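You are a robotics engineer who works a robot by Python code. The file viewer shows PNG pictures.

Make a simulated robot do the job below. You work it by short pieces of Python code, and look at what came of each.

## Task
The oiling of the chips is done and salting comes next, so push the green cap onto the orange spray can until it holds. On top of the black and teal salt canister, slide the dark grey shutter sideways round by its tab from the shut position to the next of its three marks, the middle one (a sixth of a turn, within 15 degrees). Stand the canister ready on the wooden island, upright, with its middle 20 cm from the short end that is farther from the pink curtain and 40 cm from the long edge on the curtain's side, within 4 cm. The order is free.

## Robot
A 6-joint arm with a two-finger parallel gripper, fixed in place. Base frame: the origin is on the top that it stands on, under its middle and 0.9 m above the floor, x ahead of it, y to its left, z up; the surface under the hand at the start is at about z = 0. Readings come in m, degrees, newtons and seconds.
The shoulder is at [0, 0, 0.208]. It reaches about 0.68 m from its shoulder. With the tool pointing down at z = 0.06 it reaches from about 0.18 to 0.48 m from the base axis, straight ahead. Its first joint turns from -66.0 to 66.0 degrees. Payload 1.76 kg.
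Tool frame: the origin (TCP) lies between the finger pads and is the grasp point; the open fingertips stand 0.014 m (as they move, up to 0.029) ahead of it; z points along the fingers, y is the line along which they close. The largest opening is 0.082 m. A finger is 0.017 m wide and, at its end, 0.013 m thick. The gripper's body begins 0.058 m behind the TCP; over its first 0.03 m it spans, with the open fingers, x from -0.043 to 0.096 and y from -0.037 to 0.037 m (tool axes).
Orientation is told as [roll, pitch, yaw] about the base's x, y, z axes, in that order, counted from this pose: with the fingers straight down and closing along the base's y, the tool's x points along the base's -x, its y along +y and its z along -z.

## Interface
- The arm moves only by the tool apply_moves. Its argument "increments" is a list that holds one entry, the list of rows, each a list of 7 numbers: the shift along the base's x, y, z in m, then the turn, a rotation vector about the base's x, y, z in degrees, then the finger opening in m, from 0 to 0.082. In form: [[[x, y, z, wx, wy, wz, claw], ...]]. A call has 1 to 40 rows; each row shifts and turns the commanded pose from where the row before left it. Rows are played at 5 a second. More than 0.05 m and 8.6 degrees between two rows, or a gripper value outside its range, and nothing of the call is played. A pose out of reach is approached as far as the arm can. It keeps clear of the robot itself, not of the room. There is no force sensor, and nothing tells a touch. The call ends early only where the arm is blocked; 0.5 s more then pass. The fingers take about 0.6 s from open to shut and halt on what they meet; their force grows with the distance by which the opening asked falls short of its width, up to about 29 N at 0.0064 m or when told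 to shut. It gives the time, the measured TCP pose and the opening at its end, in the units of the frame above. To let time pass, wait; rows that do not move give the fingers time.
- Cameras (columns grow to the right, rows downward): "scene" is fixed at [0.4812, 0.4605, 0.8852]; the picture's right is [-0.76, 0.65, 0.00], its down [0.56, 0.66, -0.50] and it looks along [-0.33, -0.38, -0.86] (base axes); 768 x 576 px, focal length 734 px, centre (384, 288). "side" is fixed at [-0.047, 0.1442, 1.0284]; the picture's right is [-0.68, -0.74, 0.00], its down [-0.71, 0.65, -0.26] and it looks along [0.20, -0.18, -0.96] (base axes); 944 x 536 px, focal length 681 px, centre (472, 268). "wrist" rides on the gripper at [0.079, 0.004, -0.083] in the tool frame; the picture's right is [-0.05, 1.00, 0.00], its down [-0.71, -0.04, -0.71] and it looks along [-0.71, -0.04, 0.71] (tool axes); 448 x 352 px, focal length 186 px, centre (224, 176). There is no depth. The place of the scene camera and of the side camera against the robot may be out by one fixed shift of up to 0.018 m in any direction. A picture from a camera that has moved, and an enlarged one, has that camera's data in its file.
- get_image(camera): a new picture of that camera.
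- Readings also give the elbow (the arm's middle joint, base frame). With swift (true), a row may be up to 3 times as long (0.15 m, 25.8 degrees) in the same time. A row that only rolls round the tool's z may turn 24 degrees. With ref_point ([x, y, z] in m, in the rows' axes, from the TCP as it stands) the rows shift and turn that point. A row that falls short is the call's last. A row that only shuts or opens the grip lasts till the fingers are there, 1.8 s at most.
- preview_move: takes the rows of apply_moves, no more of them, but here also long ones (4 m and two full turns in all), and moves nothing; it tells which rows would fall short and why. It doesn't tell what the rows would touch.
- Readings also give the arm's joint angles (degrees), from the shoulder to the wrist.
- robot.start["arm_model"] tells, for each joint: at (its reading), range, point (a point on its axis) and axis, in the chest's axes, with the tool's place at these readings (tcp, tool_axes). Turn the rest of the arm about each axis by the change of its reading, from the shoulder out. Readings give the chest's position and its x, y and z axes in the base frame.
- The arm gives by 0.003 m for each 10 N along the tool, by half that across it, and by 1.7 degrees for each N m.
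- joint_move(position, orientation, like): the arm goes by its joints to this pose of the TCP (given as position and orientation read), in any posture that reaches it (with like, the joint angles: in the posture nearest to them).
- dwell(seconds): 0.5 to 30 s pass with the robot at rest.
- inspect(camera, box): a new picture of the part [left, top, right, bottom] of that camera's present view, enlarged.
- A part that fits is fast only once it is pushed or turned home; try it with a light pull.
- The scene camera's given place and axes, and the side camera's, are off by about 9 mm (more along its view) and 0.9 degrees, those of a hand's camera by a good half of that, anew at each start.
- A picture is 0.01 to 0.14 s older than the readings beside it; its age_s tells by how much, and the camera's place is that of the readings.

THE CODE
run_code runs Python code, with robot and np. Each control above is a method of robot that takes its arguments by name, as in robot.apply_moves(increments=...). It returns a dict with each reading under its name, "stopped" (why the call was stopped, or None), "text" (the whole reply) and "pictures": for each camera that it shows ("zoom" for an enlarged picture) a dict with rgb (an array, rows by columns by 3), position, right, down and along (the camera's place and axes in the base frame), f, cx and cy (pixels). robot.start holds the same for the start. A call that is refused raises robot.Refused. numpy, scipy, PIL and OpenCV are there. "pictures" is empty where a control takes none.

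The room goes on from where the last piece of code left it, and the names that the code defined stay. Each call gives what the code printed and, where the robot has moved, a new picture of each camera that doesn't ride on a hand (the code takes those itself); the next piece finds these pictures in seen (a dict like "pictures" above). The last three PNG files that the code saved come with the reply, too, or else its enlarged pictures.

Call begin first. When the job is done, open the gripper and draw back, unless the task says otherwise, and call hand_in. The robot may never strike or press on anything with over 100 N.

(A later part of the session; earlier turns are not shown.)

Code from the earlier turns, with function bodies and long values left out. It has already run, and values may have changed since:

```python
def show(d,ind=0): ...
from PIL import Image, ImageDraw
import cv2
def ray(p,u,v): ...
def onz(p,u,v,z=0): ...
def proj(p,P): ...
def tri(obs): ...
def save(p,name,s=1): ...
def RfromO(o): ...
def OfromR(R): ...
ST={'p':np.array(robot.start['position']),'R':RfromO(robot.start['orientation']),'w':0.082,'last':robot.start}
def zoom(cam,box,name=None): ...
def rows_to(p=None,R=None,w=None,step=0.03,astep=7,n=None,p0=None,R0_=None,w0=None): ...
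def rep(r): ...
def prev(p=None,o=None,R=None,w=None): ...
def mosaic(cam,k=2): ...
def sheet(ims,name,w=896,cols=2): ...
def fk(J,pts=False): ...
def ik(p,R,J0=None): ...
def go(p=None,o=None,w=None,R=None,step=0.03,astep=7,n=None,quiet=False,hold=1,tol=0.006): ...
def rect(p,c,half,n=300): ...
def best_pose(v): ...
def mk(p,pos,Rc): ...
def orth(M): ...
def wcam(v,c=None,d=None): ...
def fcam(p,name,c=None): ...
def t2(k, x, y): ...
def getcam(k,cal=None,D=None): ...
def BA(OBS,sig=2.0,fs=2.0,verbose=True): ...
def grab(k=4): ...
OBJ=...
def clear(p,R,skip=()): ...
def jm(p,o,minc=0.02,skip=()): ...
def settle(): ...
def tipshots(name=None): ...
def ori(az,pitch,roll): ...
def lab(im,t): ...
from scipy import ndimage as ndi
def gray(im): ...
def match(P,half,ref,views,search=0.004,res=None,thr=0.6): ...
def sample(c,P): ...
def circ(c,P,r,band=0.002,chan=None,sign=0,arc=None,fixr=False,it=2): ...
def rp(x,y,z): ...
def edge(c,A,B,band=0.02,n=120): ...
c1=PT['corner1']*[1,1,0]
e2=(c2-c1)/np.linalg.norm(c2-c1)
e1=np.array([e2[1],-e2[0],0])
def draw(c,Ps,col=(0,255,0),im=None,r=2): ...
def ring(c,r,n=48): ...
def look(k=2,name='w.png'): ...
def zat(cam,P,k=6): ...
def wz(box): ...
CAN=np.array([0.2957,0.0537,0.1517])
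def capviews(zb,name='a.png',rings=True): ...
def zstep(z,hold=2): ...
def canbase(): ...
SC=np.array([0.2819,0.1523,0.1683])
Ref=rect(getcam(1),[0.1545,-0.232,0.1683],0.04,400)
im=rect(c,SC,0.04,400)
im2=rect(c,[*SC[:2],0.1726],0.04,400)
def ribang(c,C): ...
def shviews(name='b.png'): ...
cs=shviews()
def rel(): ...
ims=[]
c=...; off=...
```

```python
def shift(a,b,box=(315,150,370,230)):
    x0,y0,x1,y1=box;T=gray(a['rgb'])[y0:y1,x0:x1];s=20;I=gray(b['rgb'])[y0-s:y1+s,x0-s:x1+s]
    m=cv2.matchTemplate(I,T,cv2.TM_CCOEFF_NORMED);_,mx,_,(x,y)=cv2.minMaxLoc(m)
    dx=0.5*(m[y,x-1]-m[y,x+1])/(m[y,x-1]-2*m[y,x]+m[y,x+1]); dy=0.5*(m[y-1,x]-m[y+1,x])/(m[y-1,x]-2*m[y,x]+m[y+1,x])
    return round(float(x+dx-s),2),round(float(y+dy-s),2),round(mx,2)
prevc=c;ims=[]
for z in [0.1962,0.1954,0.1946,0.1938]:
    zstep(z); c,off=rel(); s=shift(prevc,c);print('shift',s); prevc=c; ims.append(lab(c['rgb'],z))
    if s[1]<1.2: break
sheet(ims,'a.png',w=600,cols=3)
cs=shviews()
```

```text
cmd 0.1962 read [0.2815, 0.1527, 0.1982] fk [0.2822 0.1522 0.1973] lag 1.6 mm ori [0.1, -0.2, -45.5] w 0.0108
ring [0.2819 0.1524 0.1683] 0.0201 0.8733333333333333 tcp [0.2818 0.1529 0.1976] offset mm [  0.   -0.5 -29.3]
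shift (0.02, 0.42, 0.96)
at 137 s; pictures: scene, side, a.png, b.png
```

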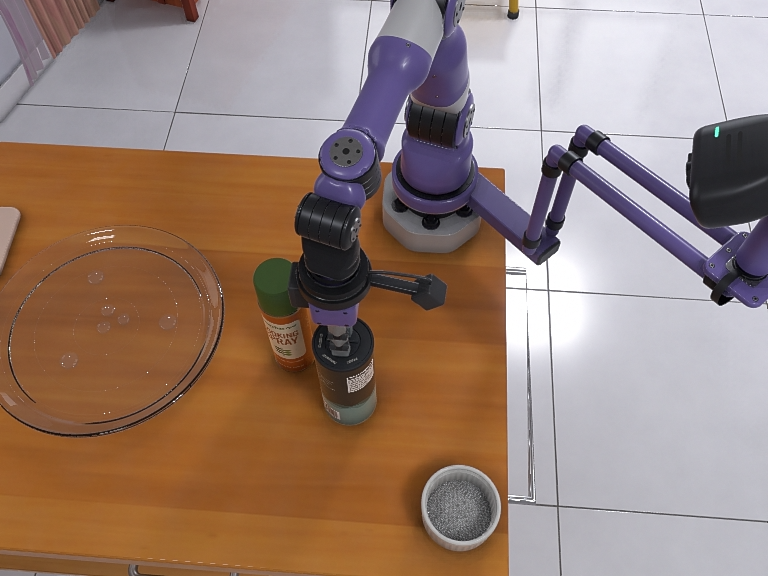

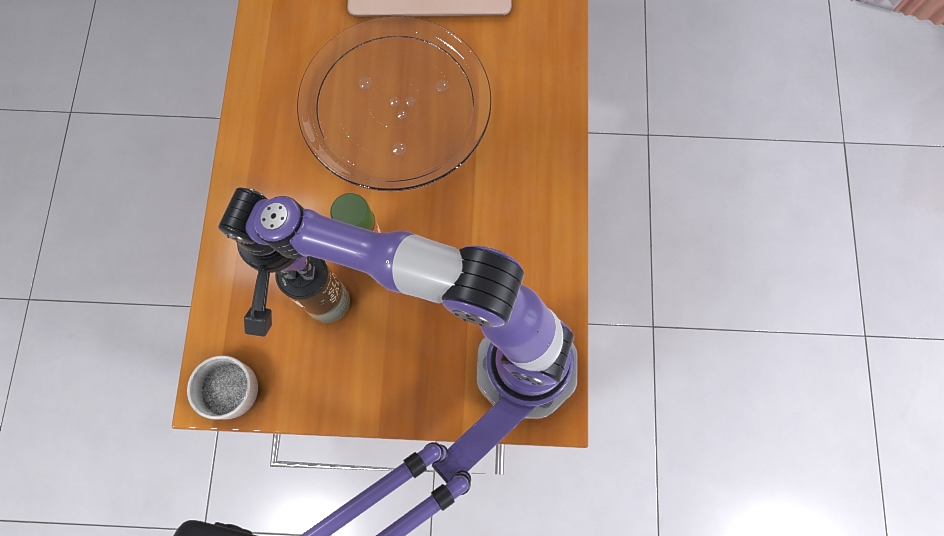

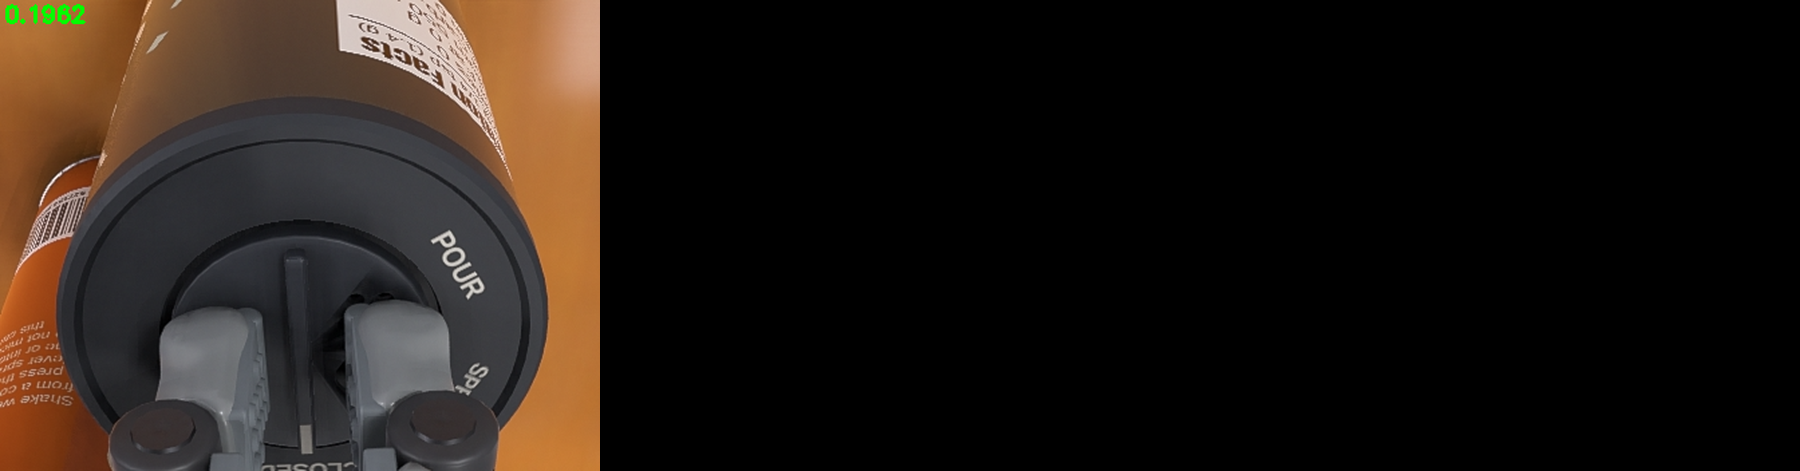

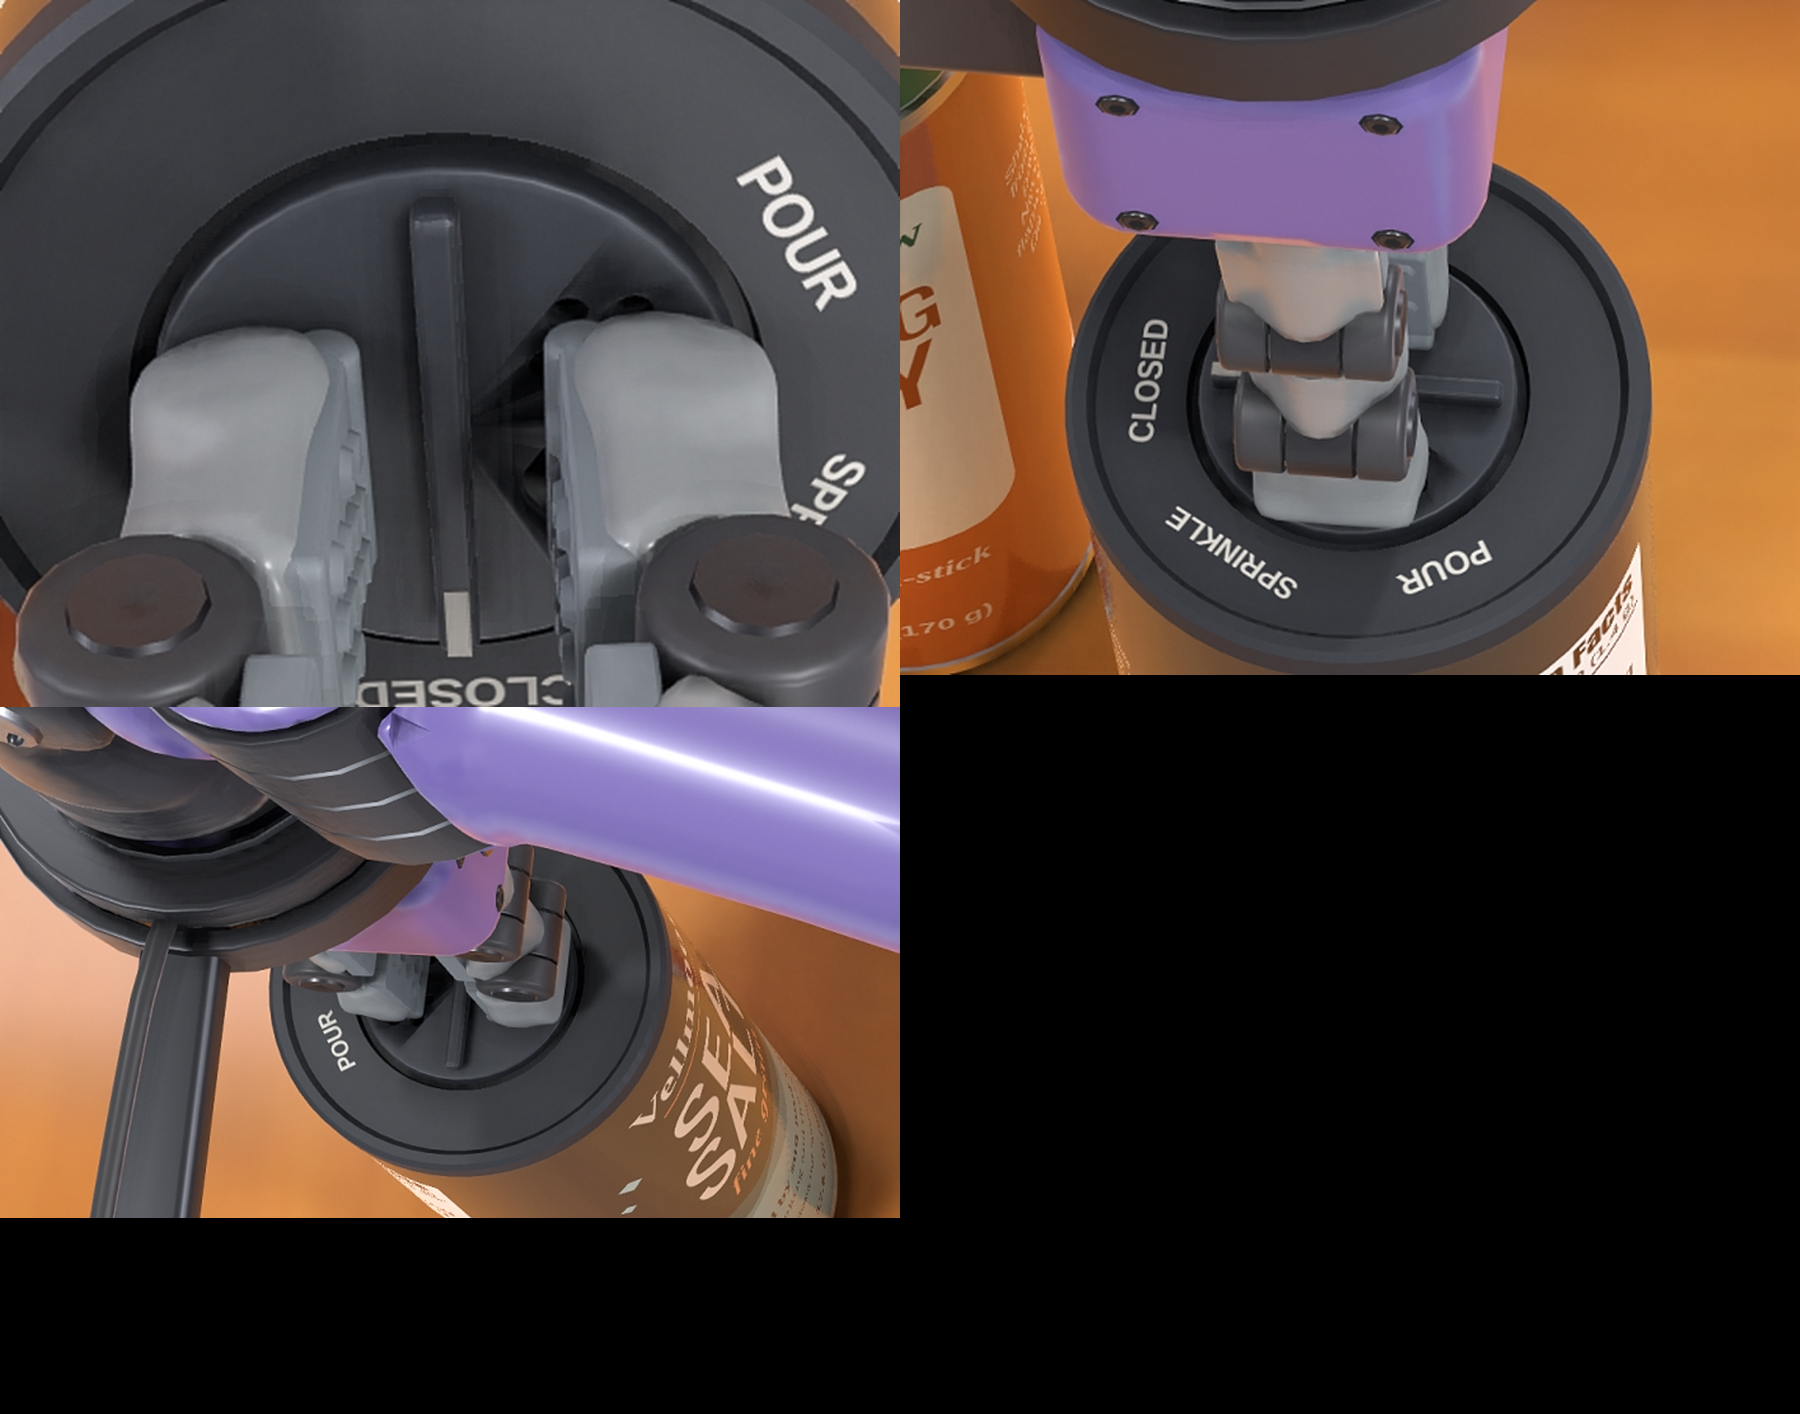

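```python
go(ST['p']*[1,1,0]+[-0.0002,-0.0003,0.1972],n=1,hold=2)
go(w=0.006,hold=3);go(w=0.0,hold=4)
zstep(0.1958)
def trip():
    return [wz([168,88,280,176]),zat('scene',SC+[0,0,0.008],8)]
A=trip()
go(o=[0,0,-30.5],astep=2.5,hold=2)
B=trip()
sheet(A+B,'a.png',w=768,cols=2)
```

```text
t 137.7 pos [0.2815, 0.1527, 0.1983] ori [0.1, -0.2, -45.5] w 0.0108 J [-28.7, 12.1, 0.0, 91.8, 0.8, 76.0, 73.3] stopped None
t 139.7 pos [0.2813, 0.1525, 0.1984] ori [0.0, -0.2, -45.5] w 0.0059 J [-28.6, 12.1, 0.0, 91.8, 0.9, 76.1, 73.3] stopped None
t 141.2 pos [0.2813, 0.1524, 0.1983] ori [0.0, -0.2, -45.5] w 0.0029 J [-28.6, 12.1, 0.0, 91.8, 0.9, 76.1, 73.3] stopped None
cmd 0.1958 read [0.2812, 0.1525, 0.1983] fk [0.2819 0.1521 0.1973] lag 2.0 mm ori [0.0, -0.2, -45.5] w 0.0029
t 144.0 pos [0.2813, 0.1525, 0.1983] ori [-0.1, -0.2, -30.7] w 0.0029 J [-28.7, 12.1, 0.0, 91.9, 1.0, 76.1, 58.5] stopped None
at 144 s; pictures: scene, side, a.png
```

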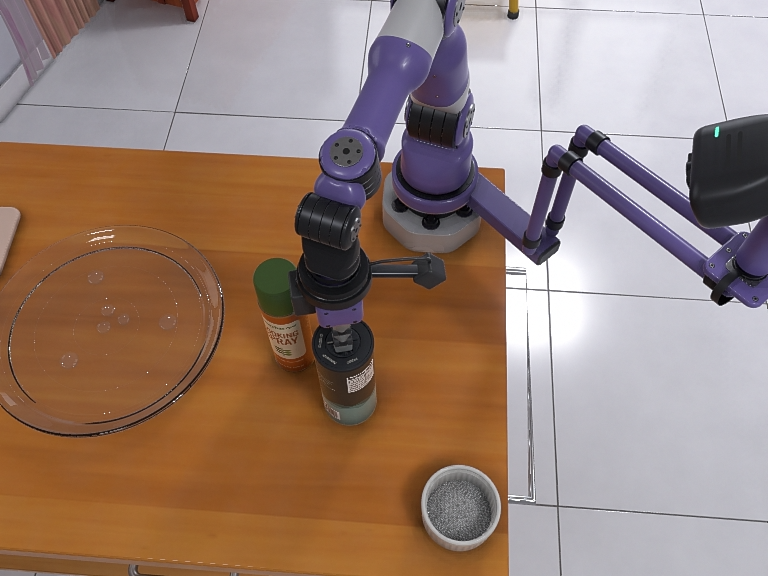

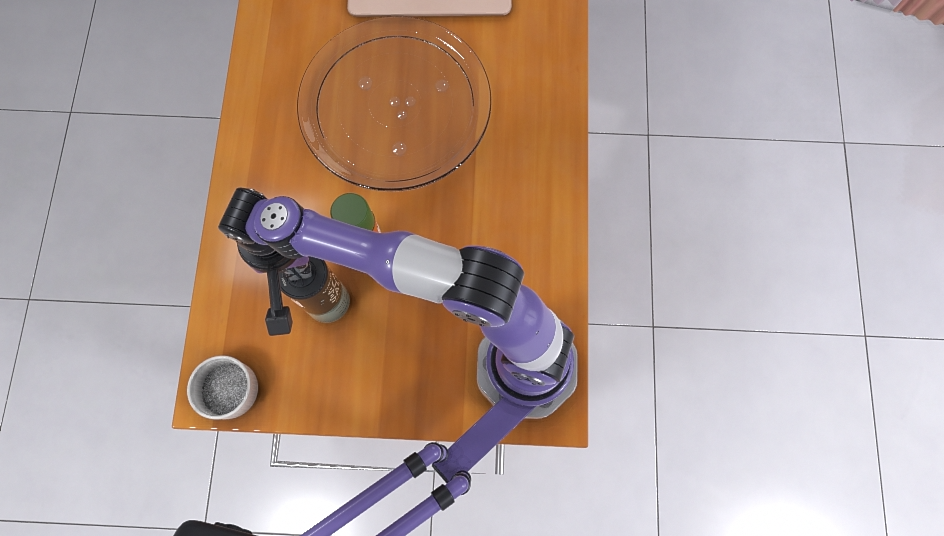

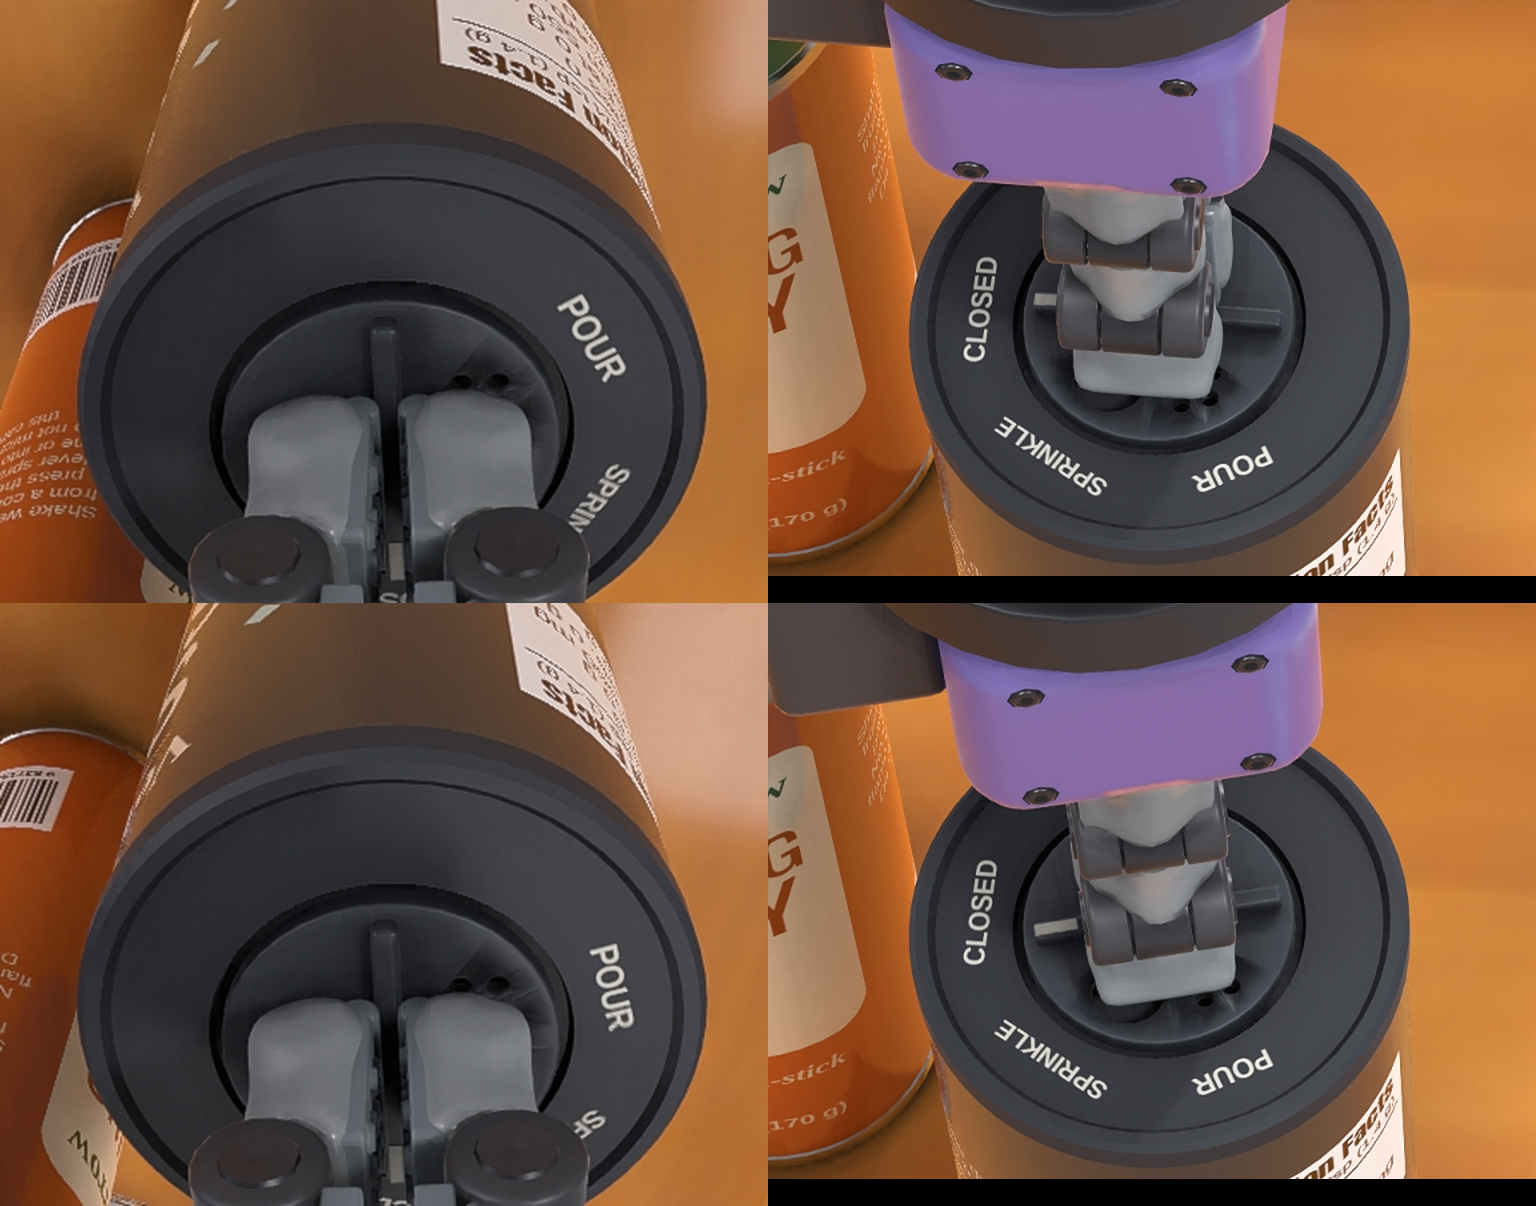

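```python
go(o=[0,0,-8],astep=2.5,hold=2)
A=trip()
go(o=[0,0,14.8],astep=2.5,hold=3)
B=trip()
sheet(A+B,'a.png',w=768,cols=2)
```

```text
t 146.3 pos [0.2813, 0.1526, 0.1983] ori [0.1, -0.2, -7.9] w 0.0029 J [-28.4, 12.0, 0.0, 92.0, 0.1, 75.8, 36.3] stopped None
t 149.0 pos [0.2813, 0.1526, 0.1983] ori [0.2, -0.1, 14.5] w 0.0029 J [-28.2, 11.9, 0.0, 92.1, -0.7, 75.8, 14.4] stopped None
at 149 s; pictures: scene, side, a.png
```

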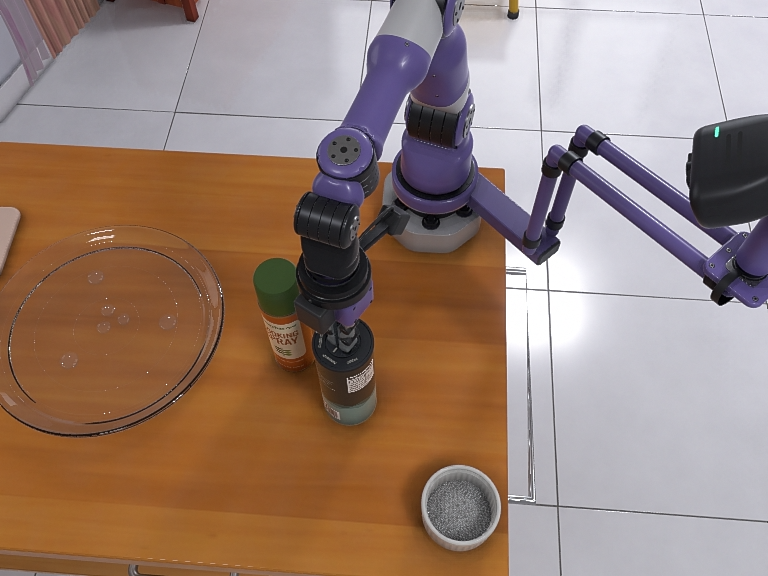

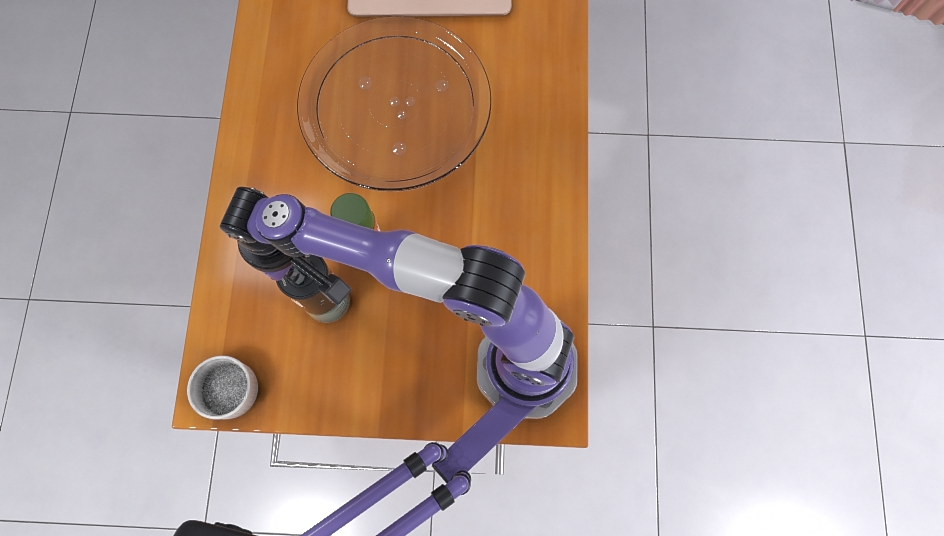

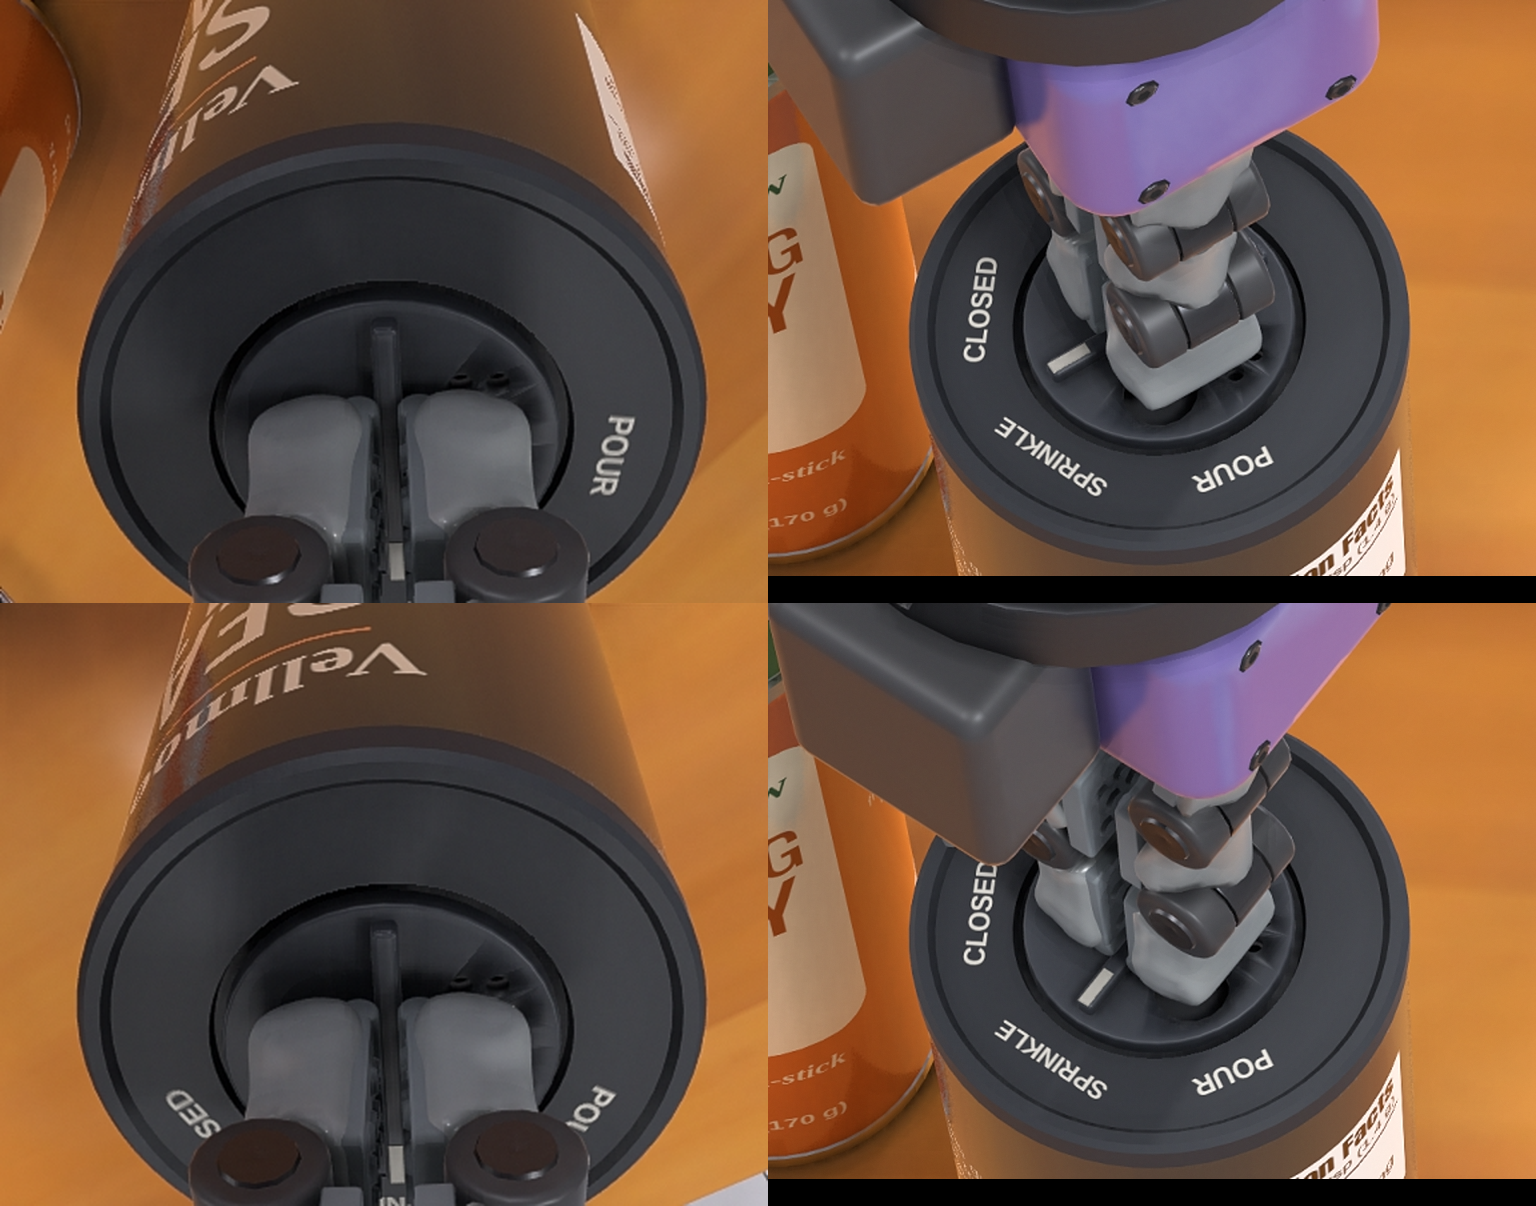

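```python
zstep(0.1973)
go(w=0.010,hold=4)
go([ST['p'][0],ST['p'][1],0.235],step=0.008,hold=1)
go(w=0.082,hold=4)
c=look(4,None)
P,r,q=circ(c,SC,0.0199,0.0012,chan=[1,1,1],sign=1);print(P,r,q,ribang(c,P))
Image.fromarray(c['rgb'][100:1000,400:1400]).save('w.png')
sheet([Ref,rect(c,P,0.04,400)],'a.png',w=600,cols=2)
print('from short end',(P-c1)@e1,'from long edge',(P-c1)@e2)
```

```text
cmd 0.1973 read [0.2813, 0.1526, 0.1983] fk [0.2819 0.1525 0.1976] lag 0.6 mm ori [0.2, -0.1, 14.5] w 0.0029
t 151.7 pos [0.2814, 0.1527, 0.1983] ori [-0.1, 0.1, 14.9] w 0.0101 J [-28.3, 12.2, 0.0, 91.8, -0.2, 76.1, 13.7] stopped None
t 153.1 pos [0.2816, 0.1517, 0.235] ori [-0.1, 0.1, 14.8] w 0.0101 J [-28.3, 11.4, 0.0, 84.0, -0.6, 84.7, 14.0] stopped None
t 155.2 pos [0.2816, 0.1517, 0.2349] ori [-0.1, 0.1, 14.8] w 0.0816 J [-28.3, 11.4, 0.0, 84.0, -0.6, 84.7, 14.0] stopped None
[0.2816 0.1527 0.1683] 0.019865039508016616 0.9888888888888889 (np.float64(15.032057695707541), np.float64(0.013877331150764326))
from short end 0.19954485396031316 from long edge 0.40098307196066996
at 155 s; pictures: scene, side, w.png, a.png
```

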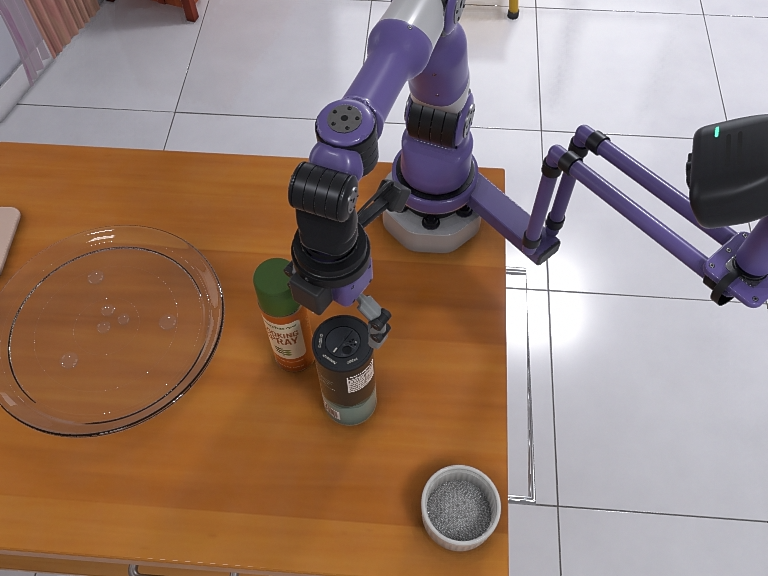

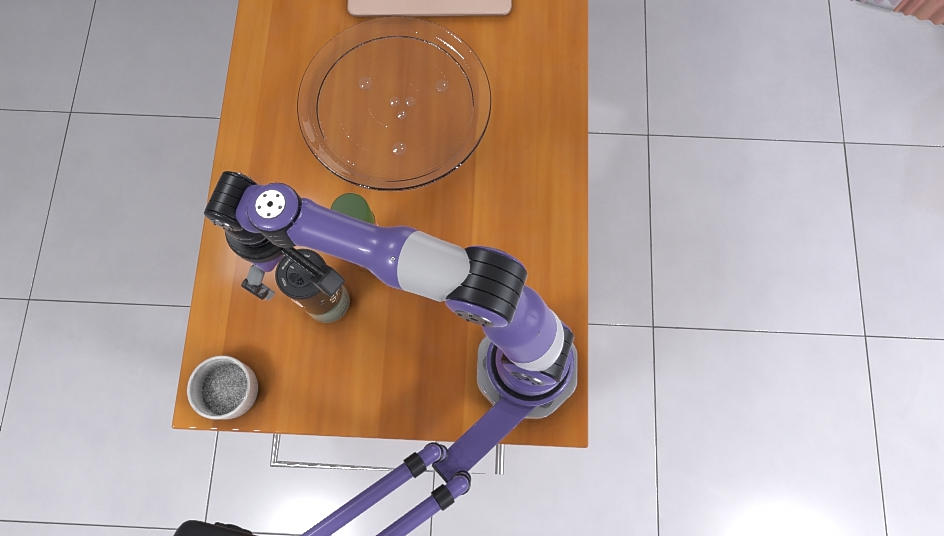

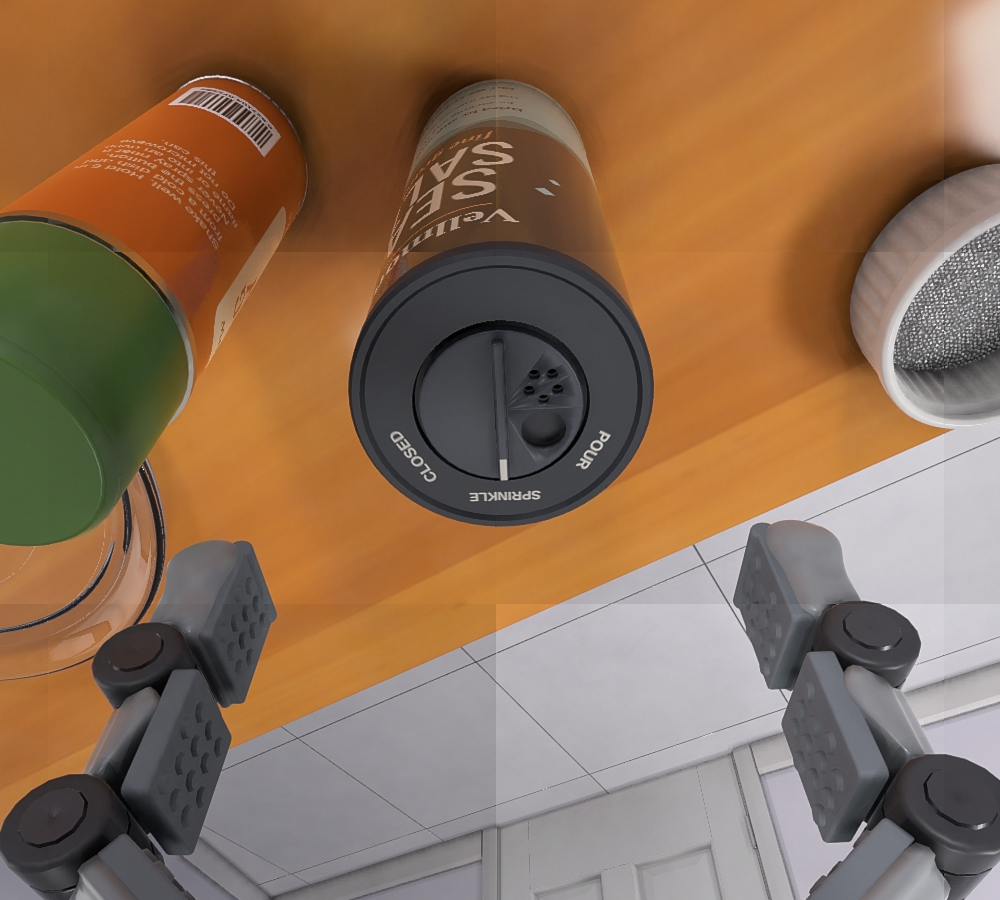

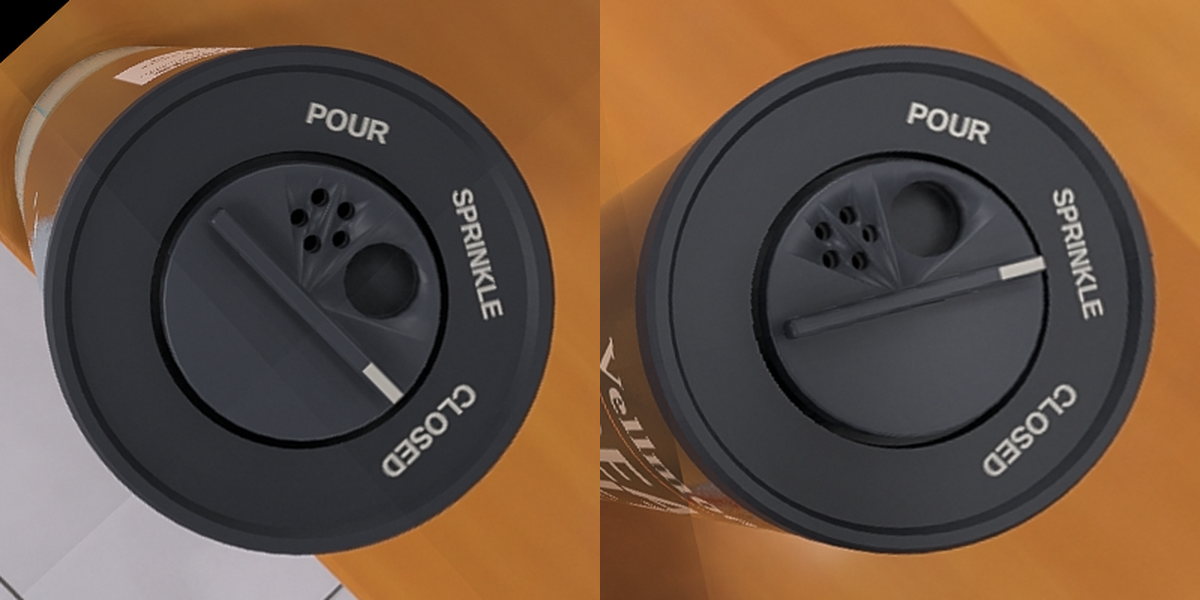

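```python
jm([0.25,0.135,0.33],[0,0,20],minc=0.008)
jm([0.2068,-0.1279,0.3253],[0,0,0],minc=0.05)
robot.dwell(seconds=3)
a=zat('scene',[0.29,0.10,0.11],3.2);b=zat('side',[0.29,0.10,0.11],3.2)
sheet([a,b],'a.png',w=900)
for cam in('scene','side'):
    c=zat(cam,SC,6);P,r,q=circ(c,SC,0.0199,0.0012,chan=[1,1,1],sign=1);print(cam,P,q,ribang(c,P),(P-c1)@e1,(P-c1)@e2)
    c=zat(cam,CAN+[0,0,0.02],6);print('cap',circ(c,[*CAN[:2],0.1958],0.025,0.002,chan=[1,-1,0],sign=1,arc=(-60,60),fixr=True))
```

```text
t 156.3 pos [0.2507, 0.1346, 0.331] ori [0.0, -0.4, 19.9] w 0.0816 J [-28.4, 6.2, 0.0, 68.3, 0.0, 105.2, 8.6] stopped None
t 158.5 pos [0.2072, -0.1279, 0.3248] ori [0.3, -0.1, 0.0] w 0.0816 J [31.8, -4.6, 0.0, 81.6, 0.9, 103.1, -32.7] stopped None
scene [0.2827 0.1539 0.1683] 1.0 (np.float64(15.083149434894375), np.float64(0.013884790295679886)) 0.19945893547027668 0.40258977405598406
cap (array([0.2955, 0.0543, 0.1958]), 0.025, np.float64(0.9266666666666666))
side [0.2819 0.1522 0.1683] 1.0 (np.float64(14.980031608865506), np.float64(0.013904590931891406)) 0.20011772547875775 0.40092878579186014
cap (array([0.295 , 0.0533, 0.1958]), 0.025, np.float64(0.7866666666666666))
at 162 s; pictures: scene, side, a.png
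```

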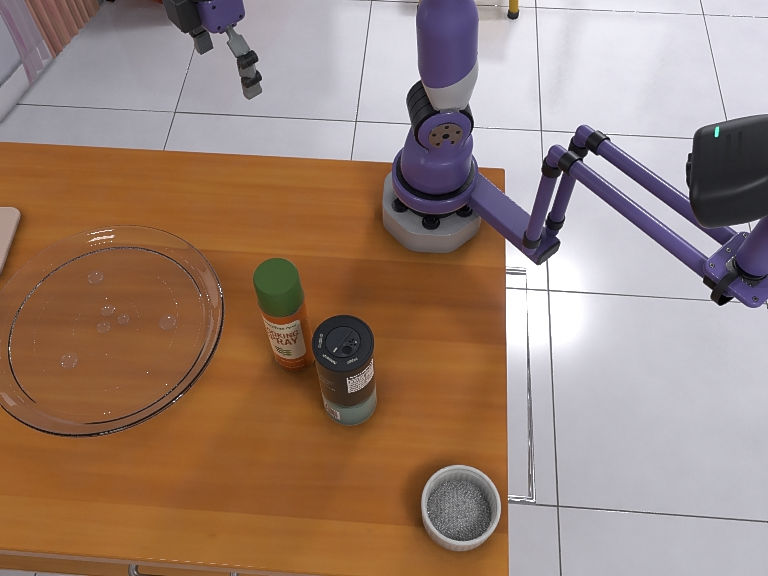

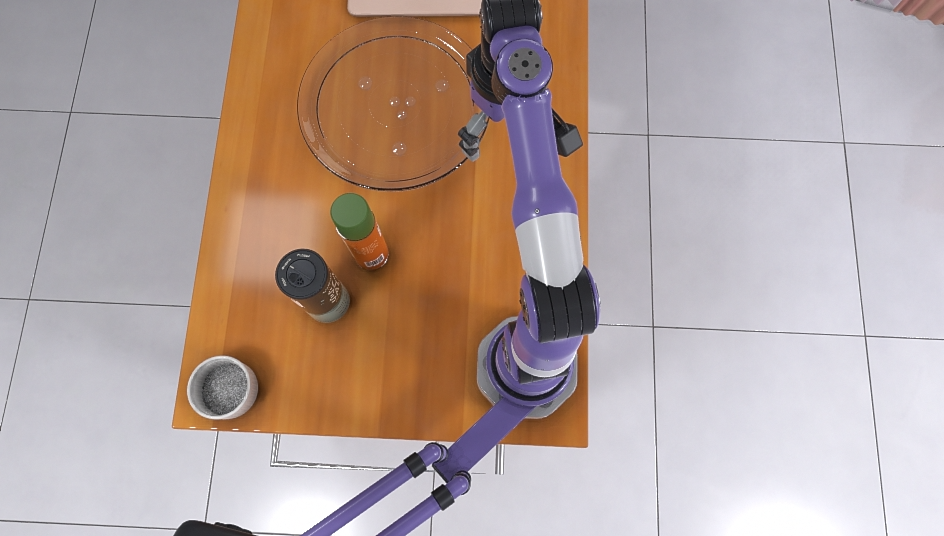

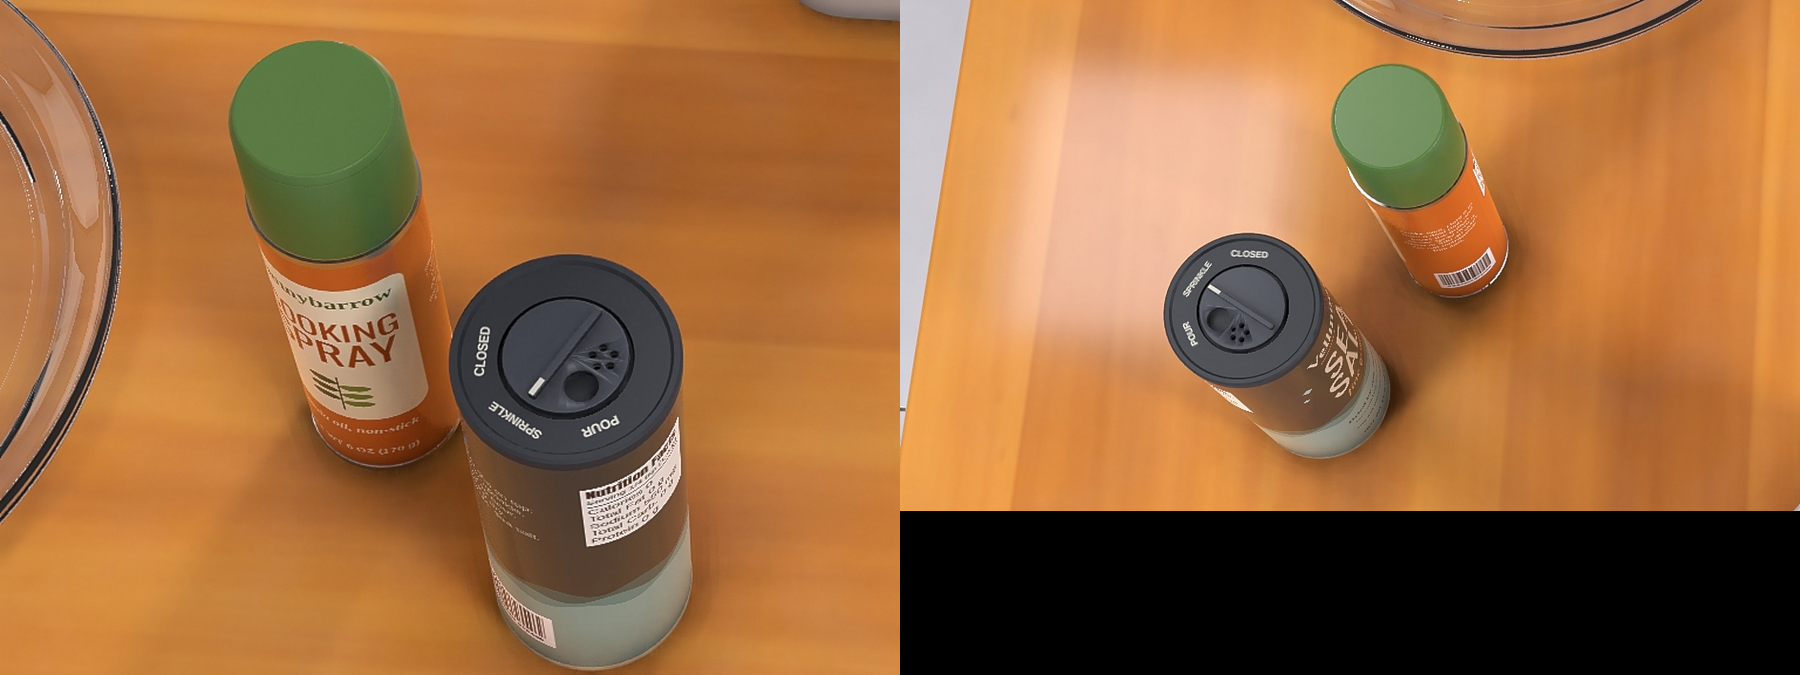

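Request:
hand_in()

```text
Handed in.
```

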